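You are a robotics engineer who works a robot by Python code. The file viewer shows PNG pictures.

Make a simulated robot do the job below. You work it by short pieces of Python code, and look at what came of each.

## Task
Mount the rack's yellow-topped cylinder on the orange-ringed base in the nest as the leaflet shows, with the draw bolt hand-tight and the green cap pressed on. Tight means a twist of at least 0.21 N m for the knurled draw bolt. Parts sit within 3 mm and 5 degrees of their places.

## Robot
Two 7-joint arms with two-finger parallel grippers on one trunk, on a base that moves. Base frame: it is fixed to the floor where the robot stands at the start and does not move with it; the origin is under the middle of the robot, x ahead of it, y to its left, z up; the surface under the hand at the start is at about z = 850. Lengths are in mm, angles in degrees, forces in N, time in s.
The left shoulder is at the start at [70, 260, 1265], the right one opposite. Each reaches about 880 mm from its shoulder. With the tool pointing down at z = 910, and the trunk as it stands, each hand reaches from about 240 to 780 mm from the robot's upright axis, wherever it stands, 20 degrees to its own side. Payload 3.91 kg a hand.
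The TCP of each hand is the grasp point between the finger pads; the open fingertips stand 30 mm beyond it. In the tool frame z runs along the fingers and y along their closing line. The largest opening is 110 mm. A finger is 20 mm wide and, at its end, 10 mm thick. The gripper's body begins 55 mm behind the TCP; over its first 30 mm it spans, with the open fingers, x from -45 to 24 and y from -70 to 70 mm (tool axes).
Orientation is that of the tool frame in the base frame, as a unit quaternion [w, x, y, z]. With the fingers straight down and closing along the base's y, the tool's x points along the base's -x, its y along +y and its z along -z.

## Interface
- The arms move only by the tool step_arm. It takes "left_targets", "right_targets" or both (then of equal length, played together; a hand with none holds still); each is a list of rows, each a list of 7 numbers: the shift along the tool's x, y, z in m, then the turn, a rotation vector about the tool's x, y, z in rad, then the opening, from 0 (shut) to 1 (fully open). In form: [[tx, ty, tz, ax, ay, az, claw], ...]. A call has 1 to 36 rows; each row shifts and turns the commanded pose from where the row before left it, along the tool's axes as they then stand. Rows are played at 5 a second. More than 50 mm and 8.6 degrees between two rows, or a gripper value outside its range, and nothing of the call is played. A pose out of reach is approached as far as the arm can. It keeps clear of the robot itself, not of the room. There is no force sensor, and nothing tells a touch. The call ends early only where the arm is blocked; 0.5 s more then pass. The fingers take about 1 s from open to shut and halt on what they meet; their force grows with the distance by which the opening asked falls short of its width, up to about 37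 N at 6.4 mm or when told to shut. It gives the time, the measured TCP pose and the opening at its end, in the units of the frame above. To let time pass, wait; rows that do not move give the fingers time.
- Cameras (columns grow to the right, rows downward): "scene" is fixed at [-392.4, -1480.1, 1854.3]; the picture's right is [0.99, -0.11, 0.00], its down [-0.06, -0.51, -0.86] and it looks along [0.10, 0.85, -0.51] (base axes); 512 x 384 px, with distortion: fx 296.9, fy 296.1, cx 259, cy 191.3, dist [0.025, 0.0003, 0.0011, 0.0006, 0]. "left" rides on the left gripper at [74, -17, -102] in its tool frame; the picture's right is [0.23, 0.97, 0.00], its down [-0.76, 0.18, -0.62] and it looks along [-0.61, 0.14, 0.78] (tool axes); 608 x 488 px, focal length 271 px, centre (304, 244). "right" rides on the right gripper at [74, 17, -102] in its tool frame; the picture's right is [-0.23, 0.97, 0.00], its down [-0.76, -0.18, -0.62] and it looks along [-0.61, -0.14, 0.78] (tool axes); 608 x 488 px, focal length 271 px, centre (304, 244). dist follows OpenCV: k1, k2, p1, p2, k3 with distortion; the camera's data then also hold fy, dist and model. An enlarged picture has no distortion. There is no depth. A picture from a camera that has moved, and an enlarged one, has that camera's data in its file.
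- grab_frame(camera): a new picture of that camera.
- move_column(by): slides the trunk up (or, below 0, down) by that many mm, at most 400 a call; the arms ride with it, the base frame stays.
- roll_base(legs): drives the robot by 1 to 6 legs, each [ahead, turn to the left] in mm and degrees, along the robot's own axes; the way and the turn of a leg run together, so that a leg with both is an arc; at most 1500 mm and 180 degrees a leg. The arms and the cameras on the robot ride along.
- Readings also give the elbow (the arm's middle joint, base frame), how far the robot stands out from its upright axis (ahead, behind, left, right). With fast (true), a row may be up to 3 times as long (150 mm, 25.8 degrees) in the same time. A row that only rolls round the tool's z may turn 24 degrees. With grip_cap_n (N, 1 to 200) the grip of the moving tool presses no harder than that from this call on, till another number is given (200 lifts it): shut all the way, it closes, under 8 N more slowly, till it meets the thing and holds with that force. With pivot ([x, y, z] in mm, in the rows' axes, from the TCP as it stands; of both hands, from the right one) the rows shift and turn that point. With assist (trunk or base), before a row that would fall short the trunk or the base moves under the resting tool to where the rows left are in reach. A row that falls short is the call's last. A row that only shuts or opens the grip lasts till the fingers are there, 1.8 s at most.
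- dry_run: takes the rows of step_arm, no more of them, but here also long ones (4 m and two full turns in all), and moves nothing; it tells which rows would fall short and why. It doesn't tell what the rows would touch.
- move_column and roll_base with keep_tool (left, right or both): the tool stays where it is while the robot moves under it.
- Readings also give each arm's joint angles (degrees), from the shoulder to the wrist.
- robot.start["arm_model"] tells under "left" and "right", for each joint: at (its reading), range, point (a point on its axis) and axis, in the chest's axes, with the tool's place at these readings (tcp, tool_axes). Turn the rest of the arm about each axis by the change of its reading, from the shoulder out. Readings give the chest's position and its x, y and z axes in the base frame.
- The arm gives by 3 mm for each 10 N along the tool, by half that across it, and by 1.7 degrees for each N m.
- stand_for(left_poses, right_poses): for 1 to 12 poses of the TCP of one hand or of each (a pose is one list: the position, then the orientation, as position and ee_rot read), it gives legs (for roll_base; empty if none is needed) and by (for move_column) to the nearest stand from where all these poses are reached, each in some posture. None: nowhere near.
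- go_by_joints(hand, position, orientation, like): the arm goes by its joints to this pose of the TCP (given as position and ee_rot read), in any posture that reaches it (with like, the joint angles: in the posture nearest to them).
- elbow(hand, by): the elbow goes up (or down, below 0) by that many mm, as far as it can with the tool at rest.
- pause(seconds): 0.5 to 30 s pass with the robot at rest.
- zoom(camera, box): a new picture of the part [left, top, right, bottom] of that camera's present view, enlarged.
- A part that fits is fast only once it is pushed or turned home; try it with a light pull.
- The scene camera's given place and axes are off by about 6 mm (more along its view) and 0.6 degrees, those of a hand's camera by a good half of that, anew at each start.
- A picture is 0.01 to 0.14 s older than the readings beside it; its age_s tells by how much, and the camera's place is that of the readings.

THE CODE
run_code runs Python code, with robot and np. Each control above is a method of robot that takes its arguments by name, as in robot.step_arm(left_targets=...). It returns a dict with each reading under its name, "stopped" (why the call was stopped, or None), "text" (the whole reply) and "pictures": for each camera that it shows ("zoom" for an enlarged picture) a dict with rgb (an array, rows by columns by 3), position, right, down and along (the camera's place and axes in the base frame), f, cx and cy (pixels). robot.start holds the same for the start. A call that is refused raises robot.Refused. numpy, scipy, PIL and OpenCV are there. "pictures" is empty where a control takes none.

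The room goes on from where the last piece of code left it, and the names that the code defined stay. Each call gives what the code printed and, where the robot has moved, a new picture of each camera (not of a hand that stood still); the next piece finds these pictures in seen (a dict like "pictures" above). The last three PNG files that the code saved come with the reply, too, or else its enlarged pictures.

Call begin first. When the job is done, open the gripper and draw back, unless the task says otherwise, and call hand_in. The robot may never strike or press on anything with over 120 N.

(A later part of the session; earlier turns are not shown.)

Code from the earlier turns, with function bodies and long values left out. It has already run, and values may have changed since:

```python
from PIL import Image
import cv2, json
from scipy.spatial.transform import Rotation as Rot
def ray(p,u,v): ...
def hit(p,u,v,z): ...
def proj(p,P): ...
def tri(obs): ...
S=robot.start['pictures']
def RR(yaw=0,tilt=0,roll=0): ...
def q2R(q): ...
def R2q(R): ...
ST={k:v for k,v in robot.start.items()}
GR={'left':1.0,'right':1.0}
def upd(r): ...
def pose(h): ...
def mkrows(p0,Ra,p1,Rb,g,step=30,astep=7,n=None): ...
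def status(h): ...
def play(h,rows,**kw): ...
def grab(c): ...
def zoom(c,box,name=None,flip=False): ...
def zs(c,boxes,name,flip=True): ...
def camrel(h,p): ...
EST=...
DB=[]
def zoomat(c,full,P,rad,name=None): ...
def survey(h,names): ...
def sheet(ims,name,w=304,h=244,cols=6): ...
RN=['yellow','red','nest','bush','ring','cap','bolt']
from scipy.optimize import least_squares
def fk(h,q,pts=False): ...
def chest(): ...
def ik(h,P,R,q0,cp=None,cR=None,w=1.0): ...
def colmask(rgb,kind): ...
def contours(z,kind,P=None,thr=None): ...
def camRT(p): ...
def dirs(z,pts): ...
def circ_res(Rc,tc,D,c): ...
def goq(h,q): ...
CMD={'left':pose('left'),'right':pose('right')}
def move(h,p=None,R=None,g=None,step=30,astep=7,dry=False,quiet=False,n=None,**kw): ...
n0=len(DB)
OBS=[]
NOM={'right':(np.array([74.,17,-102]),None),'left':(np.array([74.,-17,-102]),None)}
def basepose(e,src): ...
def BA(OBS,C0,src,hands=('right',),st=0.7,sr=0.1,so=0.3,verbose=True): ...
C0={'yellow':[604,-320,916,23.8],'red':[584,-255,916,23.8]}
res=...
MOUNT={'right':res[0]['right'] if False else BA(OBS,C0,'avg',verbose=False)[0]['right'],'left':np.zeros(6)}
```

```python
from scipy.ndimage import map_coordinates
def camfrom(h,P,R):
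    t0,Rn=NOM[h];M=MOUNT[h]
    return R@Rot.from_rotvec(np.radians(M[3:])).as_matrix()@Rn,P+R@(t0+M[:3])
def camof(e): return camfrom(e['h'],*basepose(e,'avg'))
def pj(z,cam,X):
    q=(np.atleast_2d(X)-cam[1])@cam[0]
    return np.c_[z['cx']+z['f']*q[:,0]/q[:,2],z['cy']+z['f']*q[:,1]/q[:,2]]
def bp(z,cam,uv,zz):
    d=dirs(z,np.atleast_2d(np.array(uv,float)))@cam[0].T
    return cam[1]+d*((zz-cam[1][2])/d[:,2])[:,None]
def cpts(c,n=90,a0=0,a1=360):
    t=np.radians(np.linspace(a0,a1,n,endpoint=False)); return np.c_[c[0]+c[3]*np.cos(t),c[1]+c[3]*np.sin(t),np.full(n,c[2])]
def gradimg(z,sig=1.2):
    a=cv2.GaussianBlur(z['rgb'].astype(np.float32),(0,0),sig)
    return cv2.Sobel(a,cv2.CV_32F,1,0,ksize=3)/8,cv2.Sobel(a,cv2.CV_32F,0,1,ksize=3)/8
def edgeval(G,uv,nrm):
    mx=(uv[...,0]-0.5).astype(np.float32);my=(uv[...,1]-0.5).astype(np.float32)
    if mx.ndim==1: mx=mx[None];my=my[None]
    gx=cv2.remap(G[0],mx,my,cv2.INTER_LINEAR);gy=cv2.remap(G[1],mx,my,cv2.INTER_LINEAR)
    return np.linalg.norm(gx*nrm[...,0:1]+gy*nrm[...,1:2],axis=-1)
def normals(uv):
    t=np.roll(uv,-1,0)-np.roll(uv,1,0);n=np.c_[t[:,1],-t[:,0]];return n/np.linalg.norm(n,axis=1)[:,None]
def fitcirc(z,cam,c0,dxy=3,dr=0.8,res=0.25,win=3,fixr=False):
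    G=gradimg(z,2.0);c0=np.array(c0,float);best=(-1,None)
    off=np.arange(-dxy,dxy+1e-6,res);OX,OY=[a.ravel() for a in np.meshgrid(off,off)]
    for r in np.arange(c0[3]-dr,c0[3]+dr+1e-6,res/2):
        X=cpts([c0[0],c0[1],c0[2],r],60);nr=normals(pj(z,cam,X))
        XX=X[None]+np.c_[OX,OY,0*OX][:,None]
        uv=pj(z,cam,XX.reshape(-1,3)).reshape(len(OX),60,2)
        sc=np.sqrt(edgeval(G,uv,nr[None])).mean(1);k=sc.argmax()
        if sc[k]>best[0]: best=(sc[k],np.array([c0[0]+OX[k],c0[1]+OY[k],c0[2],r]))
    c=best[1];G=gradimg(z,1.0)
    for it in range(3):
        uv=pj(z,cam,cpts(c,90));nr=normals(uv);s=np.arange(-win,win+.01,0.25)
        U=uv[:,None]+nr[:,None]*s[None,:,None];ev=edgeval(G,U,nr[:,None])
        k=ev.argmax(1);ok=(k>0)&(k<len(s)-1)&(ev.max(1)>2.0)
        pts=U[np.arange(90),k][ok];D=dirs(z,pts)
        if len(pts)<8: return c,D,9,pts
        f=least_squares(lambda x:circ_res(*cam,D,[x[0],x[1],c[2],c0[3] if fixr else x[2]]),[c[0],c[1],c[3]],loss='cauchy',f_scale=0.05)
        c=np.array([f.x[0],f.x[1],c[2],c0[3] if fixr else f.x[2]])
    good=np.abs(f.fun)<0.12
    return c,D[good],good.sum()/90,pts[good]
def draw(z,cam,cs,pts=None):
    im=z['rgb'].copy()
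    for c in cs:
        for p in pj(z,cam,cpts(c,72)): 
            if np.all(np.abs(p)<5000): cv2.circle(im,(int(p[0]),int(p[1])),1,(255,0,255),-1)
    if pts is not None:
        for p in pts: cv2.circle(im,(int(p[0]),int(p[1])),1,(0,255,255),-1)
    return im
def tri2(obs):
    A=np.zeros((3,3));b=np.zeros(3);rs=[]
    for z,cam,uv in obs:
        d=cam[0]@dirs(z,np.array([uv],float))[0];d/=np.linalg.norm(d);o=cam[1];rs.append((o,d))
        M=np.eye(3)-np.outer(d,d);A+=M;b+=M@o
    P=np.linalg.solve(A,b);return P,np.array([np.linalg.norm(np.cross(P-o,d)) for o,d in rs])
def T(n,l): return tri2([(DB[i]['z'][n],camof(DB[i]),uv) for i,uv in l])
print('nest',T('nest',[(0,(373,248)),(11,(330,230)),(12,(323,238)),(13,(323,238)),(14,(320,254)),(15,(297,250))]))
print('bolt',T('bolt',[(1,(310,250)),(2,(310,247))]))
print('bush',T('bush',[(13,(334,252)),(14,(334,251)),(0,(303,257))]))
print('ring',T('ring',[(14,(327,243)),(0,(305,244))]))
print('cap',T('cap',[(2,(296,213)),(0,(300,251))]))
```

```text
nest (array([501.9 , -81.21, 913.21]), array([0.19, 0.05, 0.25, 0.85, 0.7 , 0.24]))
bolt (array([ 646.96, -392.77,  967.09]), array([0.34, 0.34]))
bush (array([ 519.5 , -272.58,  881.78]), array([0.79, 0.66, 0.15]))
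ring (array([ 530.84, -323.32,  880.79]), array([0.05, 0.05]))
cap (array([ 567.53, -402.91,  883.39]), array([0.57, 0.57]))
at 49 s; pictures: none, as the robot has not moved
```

```python
INIT={'nest':('nest',[501.9,-81.2,913.2,12.0]),'nest_i':('nest',[501.9,-81.2,913.2,6.5]),'bush':('bush',[519.5,-272.6,881.8,10.8]),'bush_i':('bush',[519.5,-272.6,881.8,5.2]),
 'ring':('ring',[530.8,-323.3,880.8,24]),'ring_i':('ring',[530.8,-323.3,880.8,15]),'cap':('cap',[567.5,-402.9,883.4,9.6]),'bolt':('bolt',[647,-392.8,967.1,4.2]),
 'yellow_i':('yellow',[608,-321.9,910,7.6])}
ims=[];OBS2=[]
for n,(zn,c0) in INIT.items():
    k=0
    for i,e in enumerate(DB):
        if zn in e['z']:
            z=e['z'][zn];cam=camof(e)
            c,D,q,pts=fitcirc(z,cam,c0,dxy=2.5,dr=0.75)
            if 0.7<q<2:
                print(n,i,c,round(q,2)); OBS2.append((i,n,D[::2],c))
                if k<2: ims.append(draw(z,cam,[c]))
                k+=1
sheet(ims,'a.png',304,244,6)
```

```text
nest 0 [502.37 -80.6  913.2   12.53] 0.72
nest 8 [501.59 -80.43 913.2   12.5 ] 0.84
nest 9 [501.62 -80.96 913.2   12.5 ] 0.91
nest 11 [501.73 -80.98 913.2   12.49] 0.97
nest 12 [501.63 -80.83 913.2   12.48] 0.9
nest 15 [501.93 -81.45 913.2   12.44] 1.0
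nest_i 0 [502.32 -80.69 913.2    6.8 ] 0.88
nest_i 4 [500.67 -80.35 913.2    6.79] 0.8
nest_i 7 [499.75 -79.69 913.2    6.8 ] 0.94
nest_i 8 [501.59 -80.45 913.2    6.78] 0.9
nest_i 9 [501.61 -80.96 913.2    6.76] 0.91
nest_i 10 [501.21 -80.42 913.2    6.79] 0.86
nest_i 11 [501.72 -80.98 913.2    6.78] 1.0
nest_i 12 [501.64 -80.82 913.2    6.78] 1.0
nest_i 13 [501.98 -81.96 913.2    6.78] 1.0
nest_i 14 [502.32 -80.4  913.2    6.81] 1.0
nest_i 15 [501.95 -81.44 913.2    6.79] 1.0
bush 1 [ 518.94 -271.96  881.8    11.51] 0.8
bush 2 [ 518.62 -273.16  881.8    11.48] 0.86
bush 3 [ 519.1  -272.43  881.8    11.54] 1.0
bush 4 [ 518.79 -272.48  881.8    11.52] 1.0
bush 5 [ 519.08 -272.65  881.8    11.52] 1.0
bush 6 [ 518.44 -271.87  881.8    11.55] 1.0
bush 7 [ 517.68 -272.11  881.8    11.55] 0.99
bush 8 [ 518.9  -272.26  881.8    11.53] 0.97
bush 9 [ 519.21 -272.69  881.8    11.5 ] 0.98
bush 10 [ 518.74 -272.96  881.8    11.55] 1.0
bush 11 [ 519.31 -272.48  881.8    11.53] 1.0
bush 13 [ 519.55 -273.25  881.8    11.54] 0.72
bush 14 [ 519.58 -271.91  881.8    11.5 ] 0.97
bush_i 0 [ 519.62 -272.31  881.8     5.57] 1.0
bush_i 1 [ 518.95 -271.92  881.8     5.56] 1.0
bush_i 2 [ 518.64 -273.1   881.8     5.55] 1.0
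bush_i 3 [ 519.09 -272.37  881.8     5.54] 1.0
bush_i 4 [ 518.72 -272.45  881.8     5.54] 1.0
bush_i 5 [ 519.07 -272.65  881.8     5.55] 1.0
bush_i 6 [ 518.43 -271.88  881.8     5.56] 1.0
bush_i 7 [ 517.67 -272.11  881.8     5.57] 1.0
bush_i 8 [ 518.89 -272.27  881.8     5.56] 1.0
bush_i 9 [ 519.22 -272.71  881.8     5.56] 1.0
bush_i 10 [ 518.75 -272.9   881.8     5.54] 1.0
bush_i 11 [ 519.29 -272.47  881.8     5.55] 1.0
bush_i 13 [ 519.57 -273.26  881.8     5.58] 1.0
bush_i 14 [ 519.66 -271.98  881.8     5.57] 1.0
bush_i 15 [ 519.32 -272.81  881.8     5.57] 1.0
ring 0 [ 531.52 -323.32  880.8    24.61] 0.83
ring 1 [ 530.81 -322.64  880.8    24.58] 1.0
ring 2 [ 530.51 -323.75  880.8    24.6 ] 1.0
ring 3 [ 530.74 -323.17  880.8    24.61] 1.0
ring 4 [ 530.25 -323.34  880.8    24.63] 0.92
ring 5 [ 530.63 -323.6   880.8    24.59] 1.0
ring 6 [ 530.05 -322.96  880.8    24.66] 1.0
ring 7 [ 529.37 -323.17  880.8    24.67] 1.0
ring 8 [ 530.47 -323.26  880.8    24.63] 0.78
ring 9 [ 530.85 -323.58  880.8    24.57] 0.74
ring 10 [ 530.44 -323.76  880.8    24.65] 1.0
ring 14 [ 531.82 -323.65  880.8    24.7 ] 0.8
ring 15 [ 531.24 -323.98  880.8    24.61] 1.0
ring_i 0 [ 531.53 -323.33  880.8    15.53] 1.0
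ring_i 1 [ 530.83 -322.63  880.8    15.51] 1.0
ring_i 2 [ 530.52 -323.74  880.8    15.52] 1.0
ring_i 3 [ 530.74 -323.17  880.8    15.53] 1.0
ring_i 4 [ 530.21 -323.35  880.8    15.55] 1.0
ring_i 5 [ 530.57 -323.6   880.8    15.51] 1.0
ring_i 6 [ 530.   -322.96  880.8    15.55] 1.0
ring_i 7 [ 529.33 -323.18  880.8    15.55] 1.0
ring_i 8 [ 530.42 -323.26  880.8    15.52] 1.0
ring_i 9 [ 530.82 -323.62  880.8    15.49] 1.0
ring_i 10 [ 530.45 -323.76  880.8    15.55] 1.0
ring_i 14 [ 531.81 -323.59  880.8    15.57] 0.98
ring_i 15 [ 531.26 -324.    880.8    15.52] 1.0
cap 4 [ 566.9  -402.59  883.4     9.58] 1.0
cap 14 [ 568.78 -403.25  883.4     9.56] 0.79
yellow_i 0 [ 608.35 -321.57  910.      7.51] 0.83
yellow_i 1 [ 607.71 -321.42  910.      7.51] 0.98
yellow_i 2 [ 607.48 -322.57  910.      7.51] 0.99
yellow_i 3 [ 608.09 -322.01  910.      7.56] 1.0
yellow_i 10 [ 607.93 -322.6   910.      7.56] 1.0
yellow_i 15 [ 608.15 -321.92  910.      7.52] 0.82
at 49 s; pictures: a.png
```

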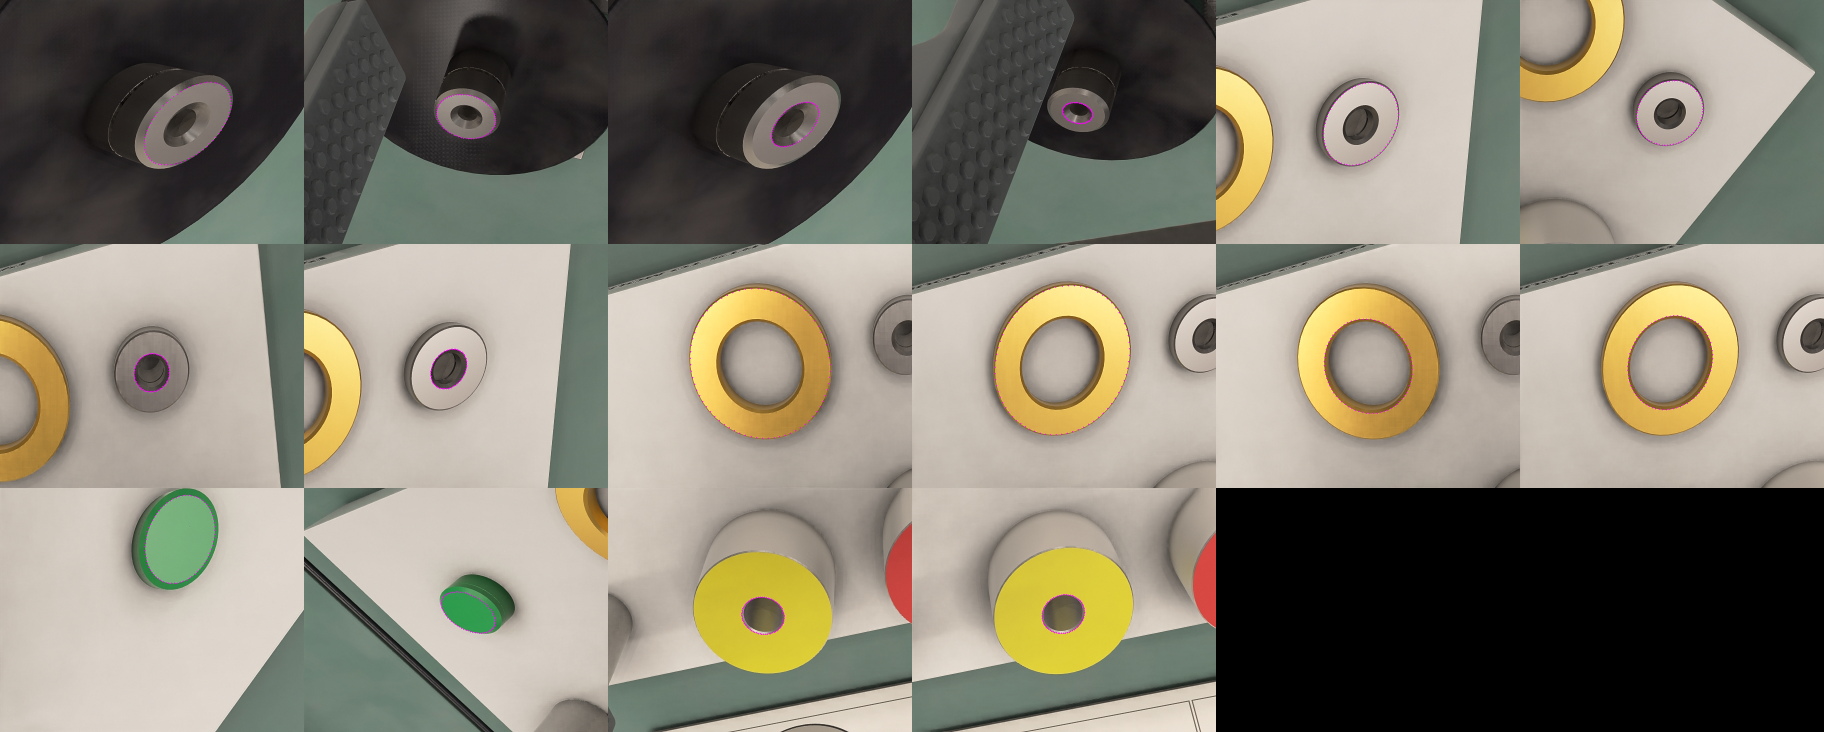

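```python
C0={'yellow':[608,-321.9,910,24.5],'red':[588.7,-254.7,910,24.5]}
for n in INIT:
    l=[o[3] for o in OBS2 if o[1]==n]
    if len(l)>=2: C0[n]=np.mean(l,0)
OBSA=OBS+[(i,n,D[::2]) for i,n,D,c in OBS2 if n in C0]
M,CC,VV,CAMS=BA(OBSA,C0,'avg',so=0.2,st=0.5,sr=0.06);MOUNT['right']=M['right']
sc=S['scene']
for nm,uvs,uvr in [('bottom right',(444,235),None)]: pass
# leaflet corners: scene zoom z1 (box 380..500 x 150..260) & hand views
e=DB[13];print(bp(e['full'],camof(e),(329,260),850))
e=DB[12];print(bp(e['full'],camof(e),(245,266),850))
e=DB[0];print(bp(e['full'],camof(e),[(561,180),(234,242)],850))
for P in([639,190,890],[502,-81,930]):
    for yaw in (16,60,106,196,286):
        print(P,yaw,ik('left',P,RR(yaw),[100,10,-117,80,-60,15,(yaw-220+180)%360-180]))
```

```text
avg cost 92.8 mount {'right': array([ 3.02, -1.4 , -0.08,  0.21, -0.1 ,  0.23])} sd [0.27 0.25 2.26 0.03 0.04 0.11]
{'yellow': array([ 608.22, -321.94,  909.66,   24.51]), 'red': array([ 588.91, -254.6 ,  909.54,   24.56]), 'nest': array([501.77, -81.67, 914.48,  12.43]), 'nest_i': array([501.76, -81.65, 914.46,   6.75]), 'bush': array([ 519.05, -272.55,  882.29,   11.51]), 'bush_i': array([ 519.06, -272.56,  882.44,    5.55]), 'ring': array([ 530.72, -323.44,  882.4 ,   24.5 ]), 'ring_i': array([ 530.7 , -323.44,  882.42,   15.46]), 'cap': array([ 567.07, -402.2 ,  885.42,    9.49]), 'yellow_i': array([ 608.22, -321.93,  909.74,    7.55])}
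view rms [0.32 0.4  0.33 0.03 0.02 0.04]
[[589.7   16.88 850.  ]]
[[594.24  22.67 850.  ]]
[[ 595.6    27.58  850.  ]
 [ 710.43 -387.39  850.  ]]
[639, 190, 890] 16 (array([  88.87,   10.74, -117.92,   56.99,  -65.28,   13.92,  155.6 ]), np.float64(0.0024085040194916857), np.float64(18.722014901516687))
[639, 190, 890] 60 (array([  88.87,   10.74, -117.92,   57.  ,  -65.28,   13.92, -160.4 ]), np.float64(0.002408089056975539), np.float64(18.722539230232897))
[639, 190, 890] 106 (array([  88.87,   10.75, -117.92,   57.02,  -65.28,   13.92, -114.4 ]), np.float64(0.0024068791332079323), np.float64(18.724282040048166))
[639, 190, 890] 196 (array([  88.88,   10.76, -117.92,   57.04,  -65.27,   13.9 ,  -24.38]), np.float64(0.0024047529062305763), np.float64(18.72604903115547))
[639, 190, 890] 286 (array([  88.87,   10.75, -117.92,   57.02,  -65.28,   13.91,   65.62]), np.float64(0.00240671681790998), np.float64(18.72460484822149))
[502, -81, 930] 16 (array([ 83.08, -17.99, -95.51,  49.88, -84.  ,  -1.01, 172.  ]), np.float64(26.852908412344576), np.float64(1.4210854715202004e-14))
[502, -81, 930] 60 (array([  94.53,  -15.91, -114.91,   70.39,  -66.53,   12.65, -122.02]), np.float64(0.007684935491317385), np.float64(7.088301881535752))
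[502, -81, 930] 106 (array([  94.54,  -15.91, -114.9 ,   70.41,  -66.53,   12.65,  -76.01]), np.float64(0.007680676199932791), np.float64(7.094192078616016))
[502, -81, 930] 196 (array([  94.54,  -15.91, -114.9 ,   70.42,  -66.53,   12.64,   14.  ]), np.float64(0.0076812623530777835), np.float64(7.090751533266314))
[502, -81, 930] 286 (array([  94.53,  -15.92, -114.9 ,   70.39,  -66.53,   12.65,  103.99]), np.float64(0.007691374278041003), np.float64(7.078618499961928))
at 49 s; pictures: none, as the robot has not moved
```

```python
for n in ('yellow','red','nest','bush','ring','cap'): EST[n]=(CC[n][:3],EST[n][1])
EST['bolt']=([647,-392.8,967],22)
move('right',[470,-380,1130],RR(40))
n0=len(DB)
move('left',[480,97,1200],RR(60))
for P,yaw,tilt in [([590,130,1050],60,0),([630,170,1040],110,0),([640,220,1050],180,0),([620,240,1040],250,0)]:
    move('left',P,RR(yaw,tilt))
    e=survey('left',['base','nest']); e['cmd']=CMD['left']
sheet([e['full']['rgb'] for e in DB[n0:]]+[e['z']['base']['rgb'] for e in DB[n0:]],'a.png',456,366,4)
```

```text
right p [ 469.6 -380.  1129.9] yaw 39.9 z [0.01, 0.002, -1.0] gap 110.0 j [131.4, 49.2, -126.2, 113.2, -76.7, 22.0, 108.4] t 50.7 stop None
   err [-0.4  0.  -0.1] [ 0.09 -0.58 -0.12]
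left p [ 480.2   97.2 1201.2] yaw 60.3 z [-0.003, 0.001, -1.0] gap 110.0 j [132.7, 12.1, -114.3, 104.0, -65.7, 37.1, -118.9] t 53.0 stop None
   err [0.2 0.2 1.2] [0.04 0.16 0.26]
left p [ 587.5  130.4 1051.3] yaw 60.0 z [-0.003, 0.001, -1.0] gap 110.0 j [114.7, 8.2, -128.6, 84.1, -57.6, 27.8, -134.5] t 55.0 stop None
   err [-2.5  0.4  1.3] [0.04 0.16 0.  ]
16 [  74.2   -16.54 -100.89] ['base']
left p [ 629.7  169.9 1041.8] yaw 110.2 z [0.002, 0.003, -1.0] gap 110.0 j [108.8, 10.4, -124.4, 70.8, -66.4, 27.1, -99.3] t 57.4 stop None
   err [-0.3 -0.1  1.8] [ 0.19 -0.13  0.2 ]
17 [  71.79  -18.12 -101.97] ['base']
left p [ 639.7  221.4 1052.8] yaw 179.9 z [-0.002, 0.002, -1.0] gap 110.0 j [108.0, 15.2, -121.8, 67.1, -71.7, 26.2, -38.8] t 60.6 stop None
   err [-0.3  1.4  2.8] [ 0.11  0.11 -0.11]
18 [  74.6  -17.2 -100.8] ['base', 'nest']
left p [ 618.1  241.8 1042. ] yaw -110.0 z [0.002, 0.001, -1.0] gap 110.0 j [106.9, 21.1, -117.6, 75.1, -73.3, 20.5, 33.2] t 63.7 stop None
   err [-1.9  1.8  2. ] [ 0.07 -0.09  0.05]
19 [  73.6   -16.22 -103.2 ] ['base', 'nest']
at 64 s; pictures: scene, right, left, a.png
```

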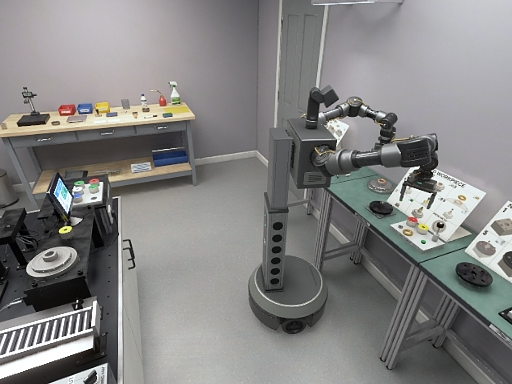

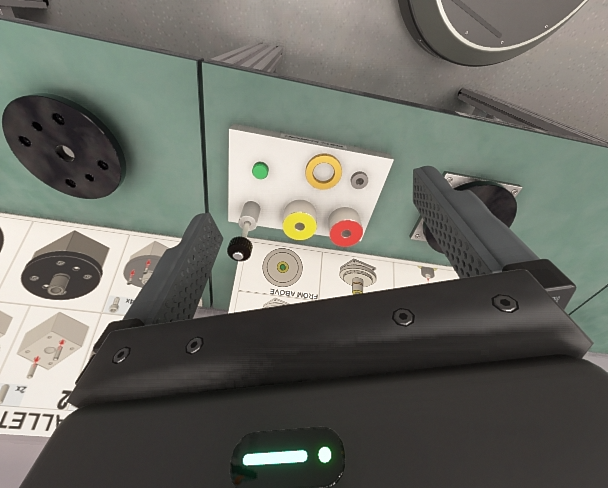

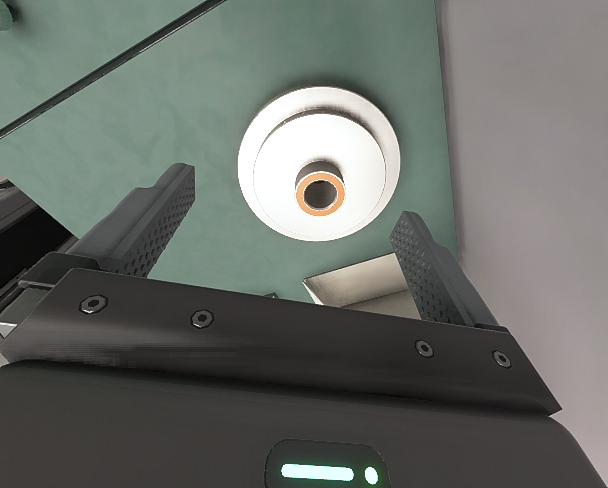

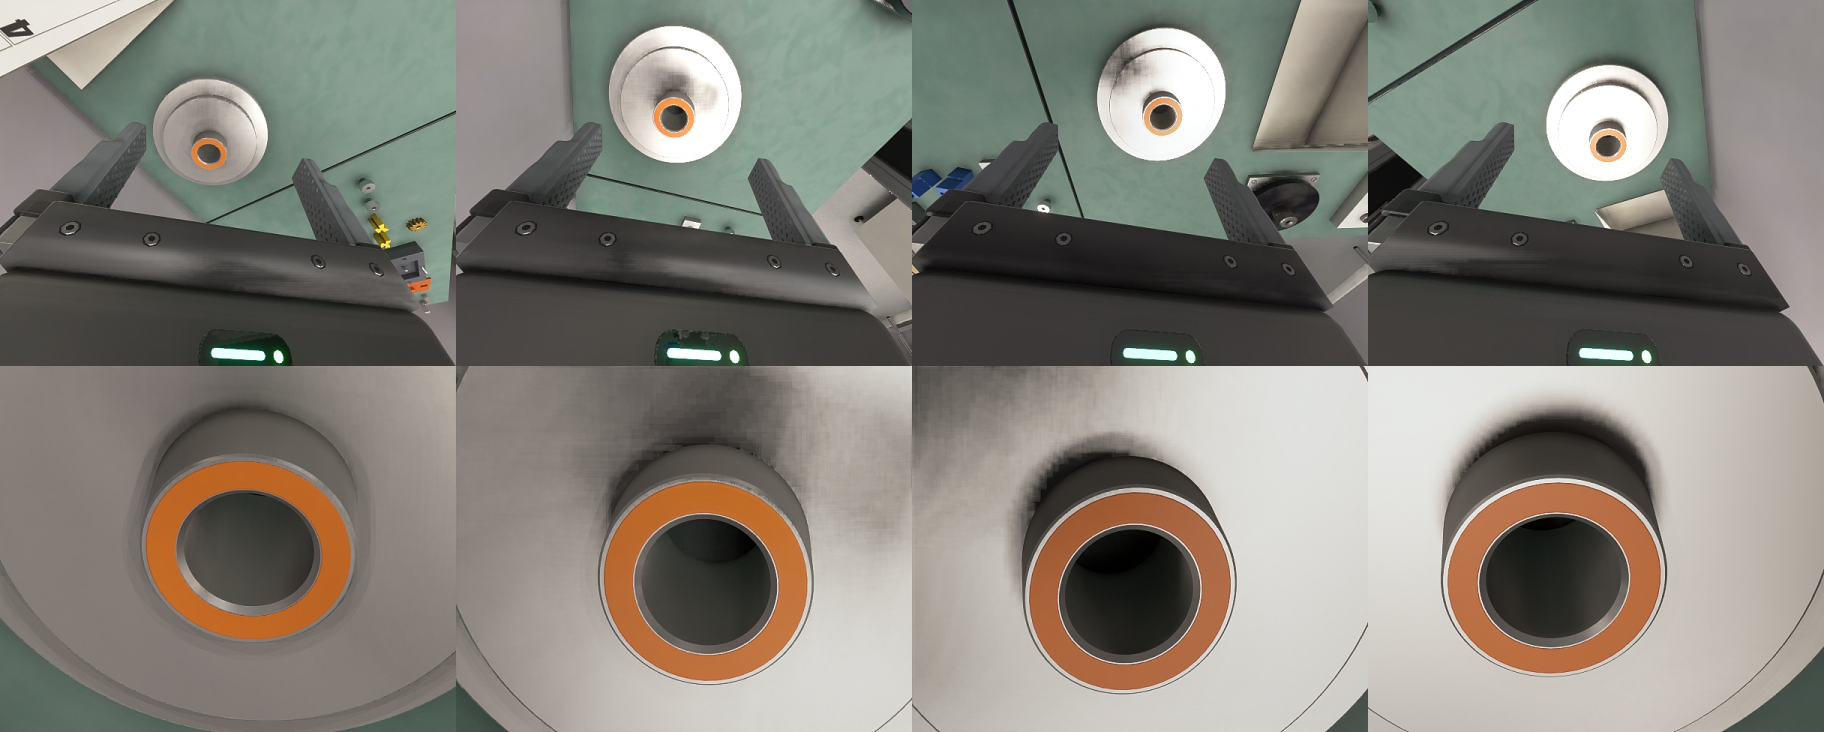

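```python
n0=len(DB)
move('left',[500,150,1070],RR(250))
for P,yaw,tilt in [([490,-10,1050],250,0),([490,-50,1040],190,0),([490,-70,1040],130,0),([480,-70,1040],75,0),([470,40,1080],60,0)]:
    move('left',P,RR(yaw,tilt))
    e=survey('left',['base','nest']); e['cmd']=CMD['left']
sheet([e['full']['rgb'] for e in DB[n0:]],'a.png',608,488,3)
```

```text
left p [ 498.   149.9 1074. ] yaw -110.0 z [0.002, 0.004, -1.0] gap 110.0 j [114.5, 20.2, -113.1, 108.4, -69.5, 17.2, 66.6] t 65.9 stop None
   err [-2.  -0.1  4. ] [ 0.23 -0.12  0.05]
left p [ 489.9   -8.1 1052.3] yaw -110.2 z [0.0, 0.0, -1.0] gap 110.0 j [110.0, -2.5, -109.1, 92.6, -69.3, 19.0, 75.2] t 67.8 stop None
   err [-0.1  1.9  2.3] [ 0.   0.  -0.2]
20 [  72.16  -17.95 -104.2 ] ['nest']
left p [ 488.  -48. 1041.] yaw -170.1 z [-0.004, 0.002, -1.0] gap 110.0 j [113.9, -10.6, -118.1, 87.8, -58.1, 24.9, 19.2] t 70.5 stop None
   err [-2.  2.  1.] [ 0.09  0.24 -0.13]
21 [  73.9   -16.81 -103.54] ['nest']
left p [ 489.1  -68.7 1043.5] yaw 129.9 z [-0.004, 0.002, -1.0] gap 110.0 j [115.8, -14.6, -121.6, 84.9, -53.6, 28.2, -38.5] t 73.3 stop None
   err [-0.9  1.3  3.5] [ 0.1   0.21 -0.05]
22 [  73.81  -17.12 -100.7 ] ['nest']
left p [ 478.4  -69.9 1042.5] yaw 74.7 z [0.0, 0.0, -1.0] gap 110.0 j [116.6, -14.3, -120.9, 87.6, -53.0, 27.1, -91.6] t 75.7 stop None
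   err [-1.6  0.1  2.5] [ 0.    0.   -0.27]
23 [  72.45  -18.63 -102.2 ] ['base', 'nest']
left p [ 468.7   40.4 1080.2] yaw 59.8 z [-0.002, -0.004, -1.0] gap 110.0 j [123.8, 1.8, -122.3, 106.6, -51.0, 24.2, -106.5] t 77.6 stop None
   err [-1.3  0.4  0.2] [-0.21  0.14 -0.16]
24 [  74.32  -16.49 -103.69] ['base']
at 78 s; pictures: scene, left, a.png
```

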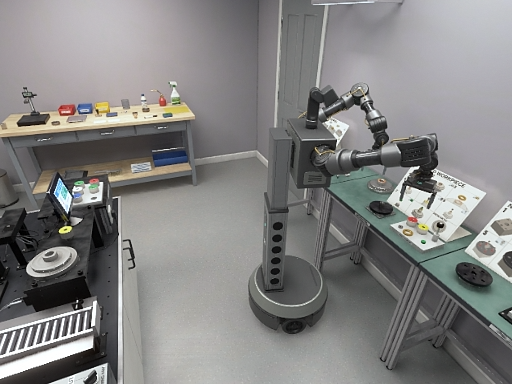

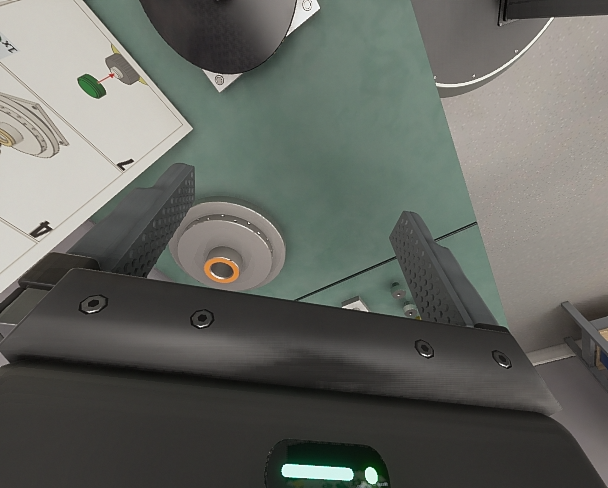

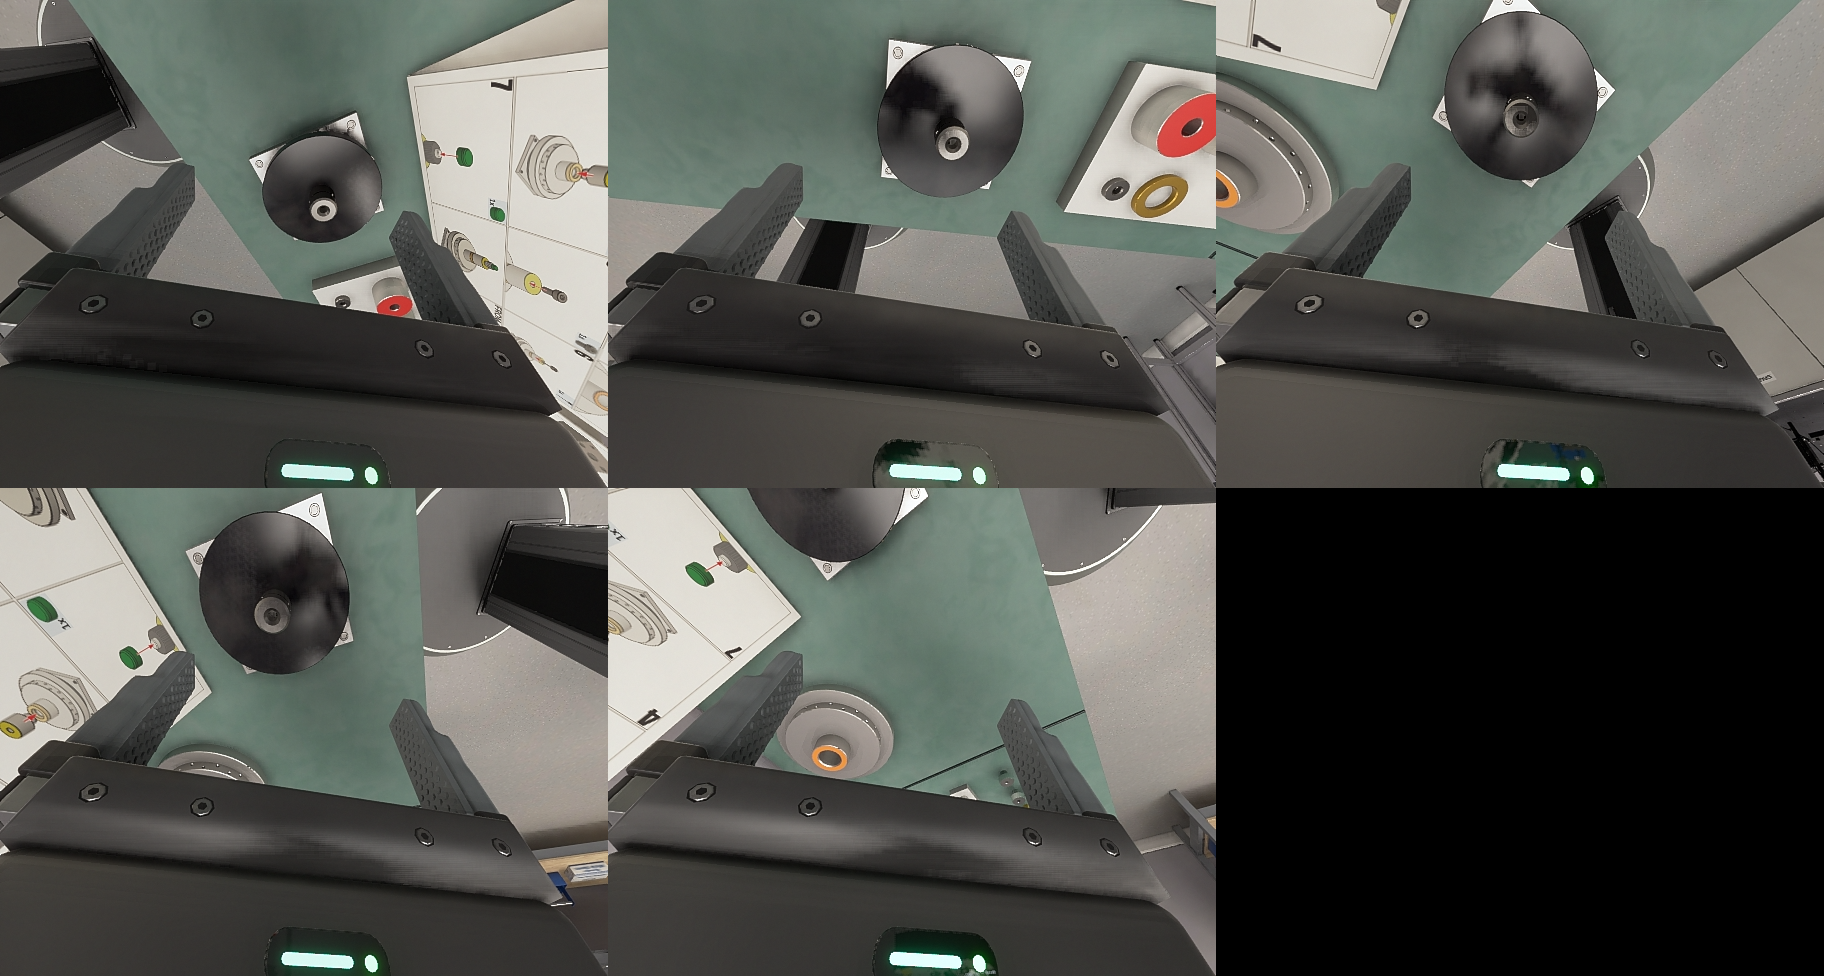

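```python
OBSL=[]
for i in range(16,25):
    e=DB[i];cam=camof(e)
    if 'base' in e['z'] and i!=23:
        z=e['z']['base'];o,inn=contours(z,'base',thr=50);o=o[::len(o)//30]
        s=least_squares(lambda c:circ_res(*cam,dirs(z,o),[c[0],c[1],905,c[2]]),[639,190,23],loss='soft_l1',f_scale=0.1)
        print(i,'base',s.x,np.std(s.fun))
        if np.std(s.fun)<0.3: OBSL.append((i,'base',dirs(z,o)))
    if 'nest' in e['z'] and i>=20:
        z=e['z']['nest']
        for n in('nest','nest_i'):
            c,D,q,pts=fitcirc(z,cam,CC[n],dxy=6,dr=0.4)
            print(i,n,c,q)
            if 0.6<q<2: OBSL.append((i,n,D[::3]))
ML,CL,VL,CAML=BA(OBSL,{'base':[639,190,905,23.5],'nest':CC['nest'],'nest_i':CC['nest_i']},'avg',hands=('left',),so=0.2,st=0.5,sr=0.06)
```

```text
16 base [633.26 190.36  24.11] 0.04703019897276667
17 base [630.88 191.21  24.09] 0.04606079691753418
18 base [628.72 189.33  24.02] 0.06671211005002363
19 base [628.69 186.62  24.05] 0.04723416646253148
20 nest [500.98 -82.84 914.48  12.55] 0.9666666666666667
20 nest_i [500.98 -82.87 914.46   6.85] 1.0
21 nest [501.24 -79.99 914.48  12.56] 0.9666666666666667
21 nest_i [501.24 -79.99 914.46   6.85] 1.0
22 nest [502.99 -80.63 914.48  12.59] 0.9444444444444444
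22 nest_i [503.   -80.65 914.46   6.89] 0.8555555555555555
23 nest [504.72 -82.21 914.48  12.53] 0.8222222222222222
23 nest_i [504.73 -82.2  914.46   6.85] 0.9666666666666667
24 base [635.45 192.03  24.12] 0.0868318598799323
avg cost 13.5 mount {'left': array([-0.02,  1.53, -0.05, -0.08,  0.13,  0.05])} sd [0.83 0.68 3.   0.14 0.11 0.18]
{'base': array([630.35, 188.46, 908.97,  23.66]), 'nest': array([502.47, -82.13, 915.42,  12.5 ]), 'nest_i': array([502.48, -82.14, 915.4 ,   6.83])}
view rms [0.2  0.27 0.18 0.01 0.01 0.  ]
at 78 s; pictures: none, as the robot has not moved
```

```python
C1=dict(CC);C1['base']=CL['base']
M,CC,VV,CAMS=BA(OBSA+OBSL,C1,'avg',hands=('right','left'),so=0.2,st=0.5,sr=0.06);MOUNT.update(M)
def axial(z,cam,ctr,zr,rr,half=None,dz=0.25,dr=0.25,top=8,sig=1.0):
    # search circles on a known vertical axis: edge strength over (z,r)
    G=gradimg(z,sig);H,W=z['rgb'].shape[:2]
    zs_=np.arange(zr[0],zr[1],dz);rs=np.arange(rr[0],rr[1],dr);Sc=np.zeros((len(zs_),len(rs)))
    a=np.degrees(np.arctan2(cam[1][1]-ctr[1],cam[1][0]-ctr[0]))
    t=np.radians(np.linspace(0,360,90,endpoint=False) if half is None else np.linspace(a-half,a+half,60))
    for i,zz in enumerate(zs_):
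        def U(t): 
            X=np.stack([ctr[0]+rs[:,None]*np.cos(t),ctr[1]+rs[:,None]*np.sin(t),np.full((len(rs),len(t)),zz)],-1)
            return pj(z,cam,X.reshape(-1,3)).reshape(len(rs),len(t),2)
        uv=U(t);d=U(t+0.01)-uv;nr=np.stack([d[...,1],-d[...,0]],-1);nr/=np.linalg.norm(nr,axis=-1,keepdims=True)
        Sc[i]=np.sqrt(edgeval(G,uv,nr)).mean(1)
    return zs_,rs,Sc
def peaks(zs_,rs,Sc,top=8):
    from scipy.ndimage import maximum_filter
    m=(Sc==maximum_filter(Sc,7));ii=np.argwhere(m);ii=sorted(ii,key=lambda a:-Sc[a[0],a[1]])[:top]
    return [(round(float(zs_[a]),2),round(float(rs[b]),2),round(float(Sc[a,b]),2)) for a,b in ii]
tot=0
for i in (16,17,18,19,24):
    zs_,rs,Sc=axial(DB[i]['full'],CAMS[i],CC['base'],(845,915),(20,100),dz=0.5,dr=0.5,sig=0.7);tot=tot+Sc
print('base',peaks(zs_,rs,tot))
tot=0
for i in (11,12,13,14,20,21,22,23):
    zs_,rs,Sc=axial(DB[i]['full'],CAMS[i],CC['nest'],(845,915),(20,100),dz=0.5,dr=0.5,sig=0.7);tot=tot+Sc
print('nest',peaks(zs_,rs,tot))
tot=0
for i in (0,11,12,13,14,15,20):
    zs_,rs,Sc=axial(DB[i]['z']['nest'],CAMS[i],CC['nest'],(865,917),(10,17),half=85);tot=tot+Sc
print('post',peaks(zs_,rs,tot))
tot=0
for i in (16,17,18,19,24):
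    zs_,rs,Sc=axial(DB[i]['z']['base'],CAMS[i],CC['base'],(870,912),(12,28),half=85);tot=tot+Sc
print('hub',peaks(zs_,rs,tot))
def TF(l): return tri2([(DB[i]['full'],CAMS[i],uv) for i,uv in l])
print('leaflet corner',TF([(20,(409,77)),(22,(162,88)),(24,(193,129)),(12,(245,266))]))
print('rack corner',TF([(0,(360,50)),(1,(457,28)),(2,(407,143)),(4,(328,196)),(14,(205,113))]))
print('leaflet 4',TF([(24,(41,229)),(16,(22,41))]))
```

```text
avg cost 109.4 mount {'right': array([ 2.99, -1.38, -1.11,  0.2 , -0.1 ,  0.31]), 'left': array([-0.79,  1.69,  1.38, -0.08,  0.14,  0.07])} sd [0.26 0.24 1.82 0.03 0.04 0.08 0.52 0.65 1.84 0.14 0.11 0.17]
{'yellow': array([ 608.14, -322.06,  910.88,   24.49]), 'red': array([ 588.94, -254.74,  910.76,   24.55]), 'nest': array([502.1 , -81.8 , 915.67,  12.42]), 'nest_i': array([502.1 , -81.8 , 915.66,   6.76]), 'bush': array([ 519.1 , -272.58,  883.53,   11.5 ]), 'bush_i': array([ 519.11, -272.59,  883.68,    5.55]), 'ring': array([ 530.7 , -323.46,  883.64,   24.49]), 'ring_i': array([ 530.68, -323.46,  883.66,   15.44]), 'cap': array([ 566.92, -402.21,  886.66,    9.49]), 'yellow_i': array([ 608.15, -322.05,  910.95,    7.54]), 'base': array([630.12, 188.48, 908.52,  23.56])}
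view rms [0.3  0.38 0.28 0.03 0.02 0.03]
base [(868.5, 86.5, 38.94), (906.5, 24.5, 33.13), (897.5, 20.5, 26.47), (886.0, 25.5, 26.11), (914.5, 20.0, 23.51), (883.0, 67.5, 22.55), (893.5, 70.0, 18.23), (890.5, 73.0, 16.73)]
nest [(884.5, 66.0, 50.62), (895.5, 20.0, 20.77), (845.0, 66.0, 19.46), (903.5, 20.0, 19.29), (879.0, 20.0, 18.0), (870.0, 20.0, 17.92), (853.0, 30.5, 15.92), (859.0, 26.5, 15.83)]
post [(913.75, 14.25, 40.44), (915.75, 12.5, 39.44), (899.25, 14.25, 25.67), (885.75, 14.25, 13.3), (865.25, 15.25, 7.05), (867.75, 13.75, 6.63), (871.5, 16.75, 6.44), (913.25, 16.75, 5.59)]
hub [(908.5, 16.5, 35.29), (908.25, 23.5, 31.2), (906.75, 15.0, 23.36), (885.25, 25.25, 18.29), (896.75, 13.25, 14.91), (894.5, 12.5, 14.89), (878.25, 25.25, 10.93), (879.0, 26.5, 9.95)]
leaflet corner (array([592.92,  18.01, 855.17]), array([1.69, 1.41, 1.26, 0.59]))
rack corner (array([ 473.91, -246.3 ,  873.76]), array([0.8 , 0.4 , 1.81, 0.86, 2.29]))
leaflet 4 (array([ 681.38,   28.06, 1004.2 ]), array([0.49, 0.49]))
at 78 s; pictures: none, as the robot has not moved
```

```python
FD={}
def setg(h,g,n=1,**kw):
    GR[h]=g; return play(h,[[0,0,0,0,0,0,float(g)]]*n,**kw)
def toolcam(h): return camfrom(h,np.zeros(3),np.eye(3))
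def toolzoom(h,P,w):
    uv=pj({'cx':304,'cy':244,'f':271.2},toolcam(h),P)[0]
    return zoom(h,[max(0,uv[0]-w*1.246),max(0,uv[1]-w),min(608,uv[0]+w*1.246),min(488,uv[1]+w)])
ims={'left':[],'right':[]}
for h in('left','right'):
    for g in (1.0,0.3):
        setg(h,g,2);upd(robot.pause(seconds=0.5));gap=ST[h+'_finger_gap'];print(h,g,gap)
        for sg in(-1,1):
            z=toolzoom(h,[0,sg*gap/2,22],41);FD[h,g,sg]=(z,gap)
            im=z['rgb'].copy()
            for X in ([10,sg*gap/2,30],[-10,sg*gap/2,30],[10,sg*(gap/2+10),30],[10,sg*gap/2,20],[-10,sg*gap/2,20],[10,sg*gap/2,10],[-10,sg*gap/2,10]):
                p=pj(z,toolcam(h),X)[0];cv2.circle(im,(int(p[0]),int(p[1])),3,(255,0,255),-1)
            ims[h].append(im)
    setg(h,1.0)
    sheet(ims[h],h+'.png',608,488,2)
```

```text
left 1.0 110.0
left 0.3 33.5
right 1.0 110.0
right 0.3 33.3
at 86 s; pictures: scene, left.png, right.png
```

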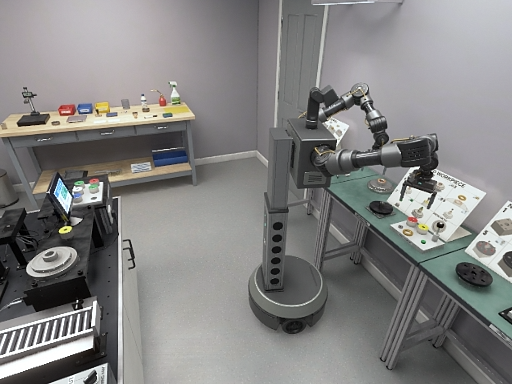

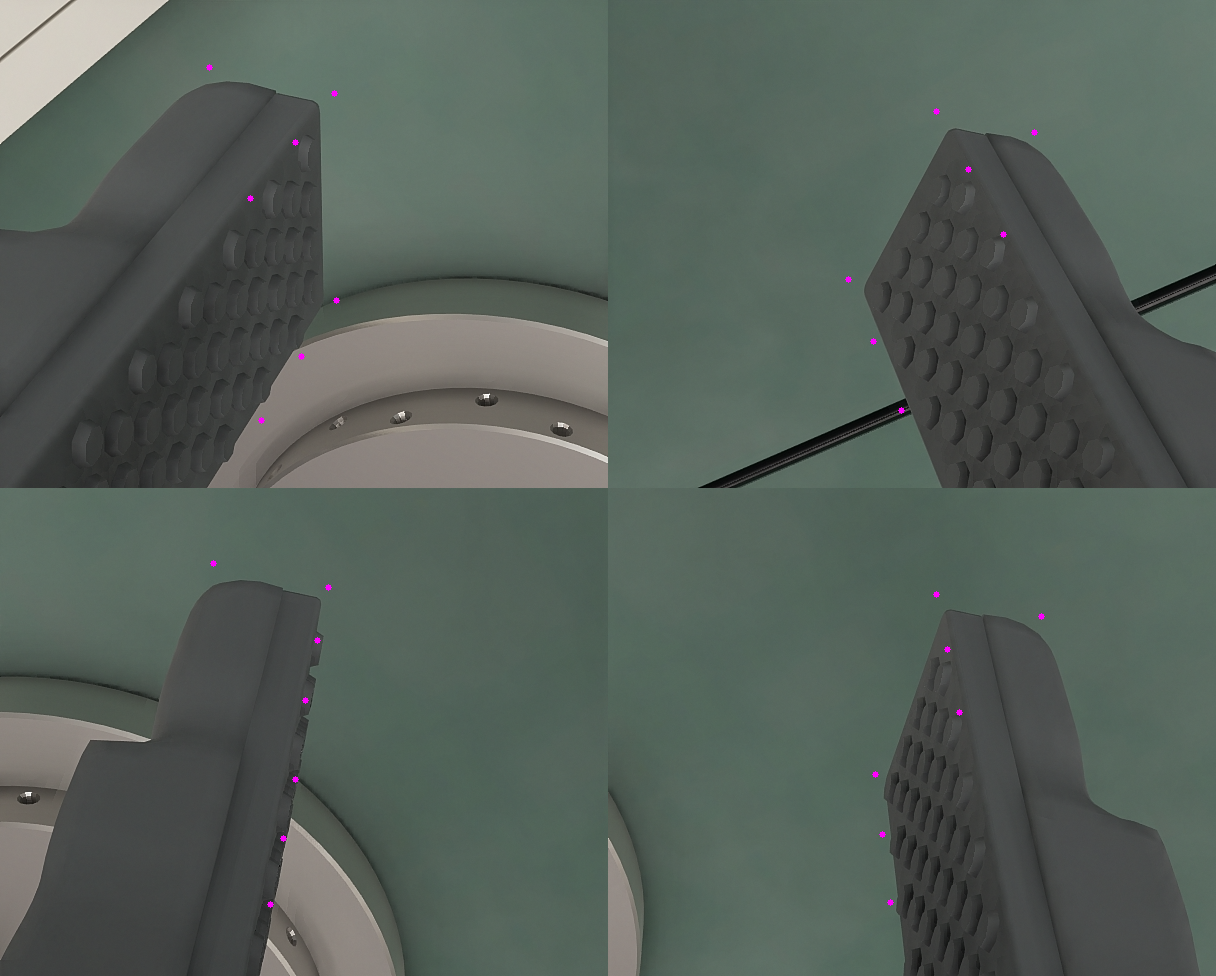

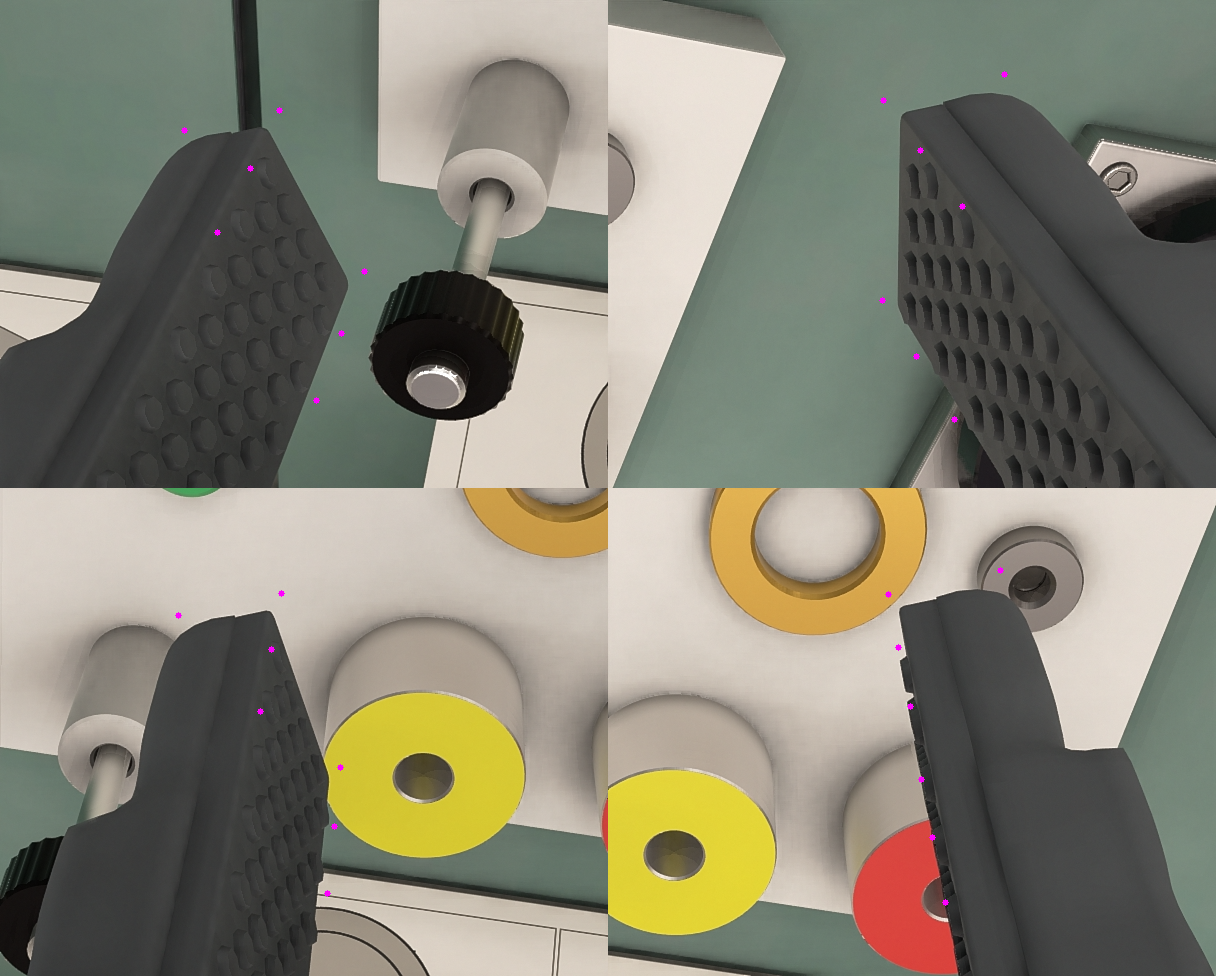

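```python
cor={'left':{(1.0,-1):((319,101),(323,308)),(1.0,1):((343,127),(255,290)),(0.3,-1):((321,110),None),(0.3,1):((338,121),(277,298))},
     'right':{(1.0,-1):((265,127),(349,285)),(1.0,1):((293,113),(290,310)),(0.3,-1):((271,122),(329,293)),(0.3,1):((291,118),None)}}
for h in cor:
    def f(x):
        r=[]
        for (g,sg),(a,b) in cor[h].items():
            z,gap=FD[h,g,sg];gap=110*g if g==1 else gap
            r+=list(pj(z,toolcam(h),[x[0]+x[4],x[1]+sg*(gap/2+x[3]),x[2]])[0]-a)
            if b: r+=list(pj(z,toolcam(h),[x[0]-x[4],x[1]+sg*(gap/2+x[3]),x[2]])[0]-b)
        return r
    s=least_squares(f,[0,0,30,1,10]);print(h,'xc,yc,z,e,halfw',s.x,np.abs(s.fun).max())
```

```text
left xc,yc,z,e,halfw [ 0.36  0.09 27.43  0.53  9.78] 1.7512531053690168
right xc,yc,z,e,halfw [ 0.09 -0.09 27.51  0.77  9.78] 0.8875104561100784
at 86 s; pictures: none, as the robot has not moved
```

```python
def look(h,P,rad):
    """zoom on world point P; returns zoom pic, world camera, tool pose"""
    upd(robot.pause(seconds=0.5))
    Pt,Rt=pose(h);cam=camfrom(h,Pt,Rt)
    q=(np.array(P[:3])-cam[1])@cam[0];uv=np.array([304+271.2*q[0]/q[2],244+271.2*q[1]/q[2]])
    w=max(41,271.2*rad/q[2]*np.linalg.norm(q)/q[2]*1.25)
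    z=zoom(h,[max(0,uv[0]-w*1.246),max(0,uv[1]-w),min(608,uv[0]+w*1.246),min(488,uv[1]+w)])
    e={'h':h,'full':z,'pose':(Pt,Rt)};tp=basepose(e,'avg')
    return z,camfrom(h,*tp),tp
def solve3(cam,Ds,rs,c0,dzs=None,tilt=False):
    """centre (and tilt) of coaxial circles of known radii"""
    dzs=dzs or [0]*len(rs)
    def f(x):
        Rt=Rot.from_rotvec([x[3],x[4],0]).as_matrix() if tilt else np.eye(3)
        Rc=Rt.T@cam[0];tc=Rt.T@(cam[1]-x[:3])
        return np.concatenate([circ_res(Rc,tc,D,[0,0,dz,r]) for D,r,dz in zip(Ds,rs,dzs)])
    s=least_squares(f,np.r_[c0[:3],[0,0] if tilt else []],loss='cauchy',f_scale=0.05,x_scale=[1,1,1,.02,.02][:5 if tilt else 3])
    ax=Rot.from_rotvec([s.x[3],s.x[4],0]).apply([0,0,1]) if tilt else np.array([0,0,1.])
    return s.x[:3],ax,np.median(np.abs(s.fun))
def meas(h,P,r,dxy=3,rad=None,name=None,tilt=True,dr=None,lk=None):
    z,cam,tp=lk or look(h,P,rad or r+4)
    c,D,q,pts=fitcirc(z,cam,[P[0],P[1],P[2],r],dxy=dxy,dr=dr if dr is not None else max(0.25,r*0.025))
    W,_,rs=solve3(cam,[D],[r],c)
    out={'W':W,'T':tp[1].T@(W-tp[0]),'q':q,'z':z,'cam':cam,'tp':tp,'D':D,'c':c}
    s='world %s tool %s q %.2f res %.3f | at given z: %s'%(W,out['T'],q,rs,c)
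    if tilt:
        W2,ax,rs2=solve3(cam,[D],[r],W,tilt=True);out['ax']=ax;out['W2']=W2;s+=' | tilt(deg x,y) %s'%np.degrees(ax[:2])
    print(s);out['im']=draw(z,cam,[np.r_[W,r]])
    if name: Image.fromarray(out['im']).save(name)
    return out
B=CC['base'][:3]
move('left',[560,160,1060],RR(75),g=0.72)
move('left',[B[0],B[1],975],RR(75))
m=meas('left',B,23.56,name='a.png')
```

```text
left p [ 559.8  161.7 1062.4] yaw 74.7 z [-0.002, -0.007, -1.0] gap 79.1 j [117.6, 14.6, -127.5, 94.0, -58.1, 24.9, -117.6] t 87.8 stop None
   err [-0.2  1.7  2.4] [-0.39  0.13 -0.27]
left p [628.3 188.4 976.7] yaw 74.8 z [-0.004, -0.005, -1.0] gap 79.1 j [103.2, 11.8, -128.4, 70.8, -59.6, 23.7, -134.3] t 89.3 stop None
   err [-1.82 -0.08  1.7 ] [-0.3   0.2  -0.21]
world [629.77 188.5  908.77] tool [ 0.13 -1.32 68.1 ] q 1.00 res 0.030 | at given z: [629.78 188.62 908.52  23.6 ] | tilt(deg x,y) [0.12 0.09]
at 90 s; pictures: scene, left, a.png
```

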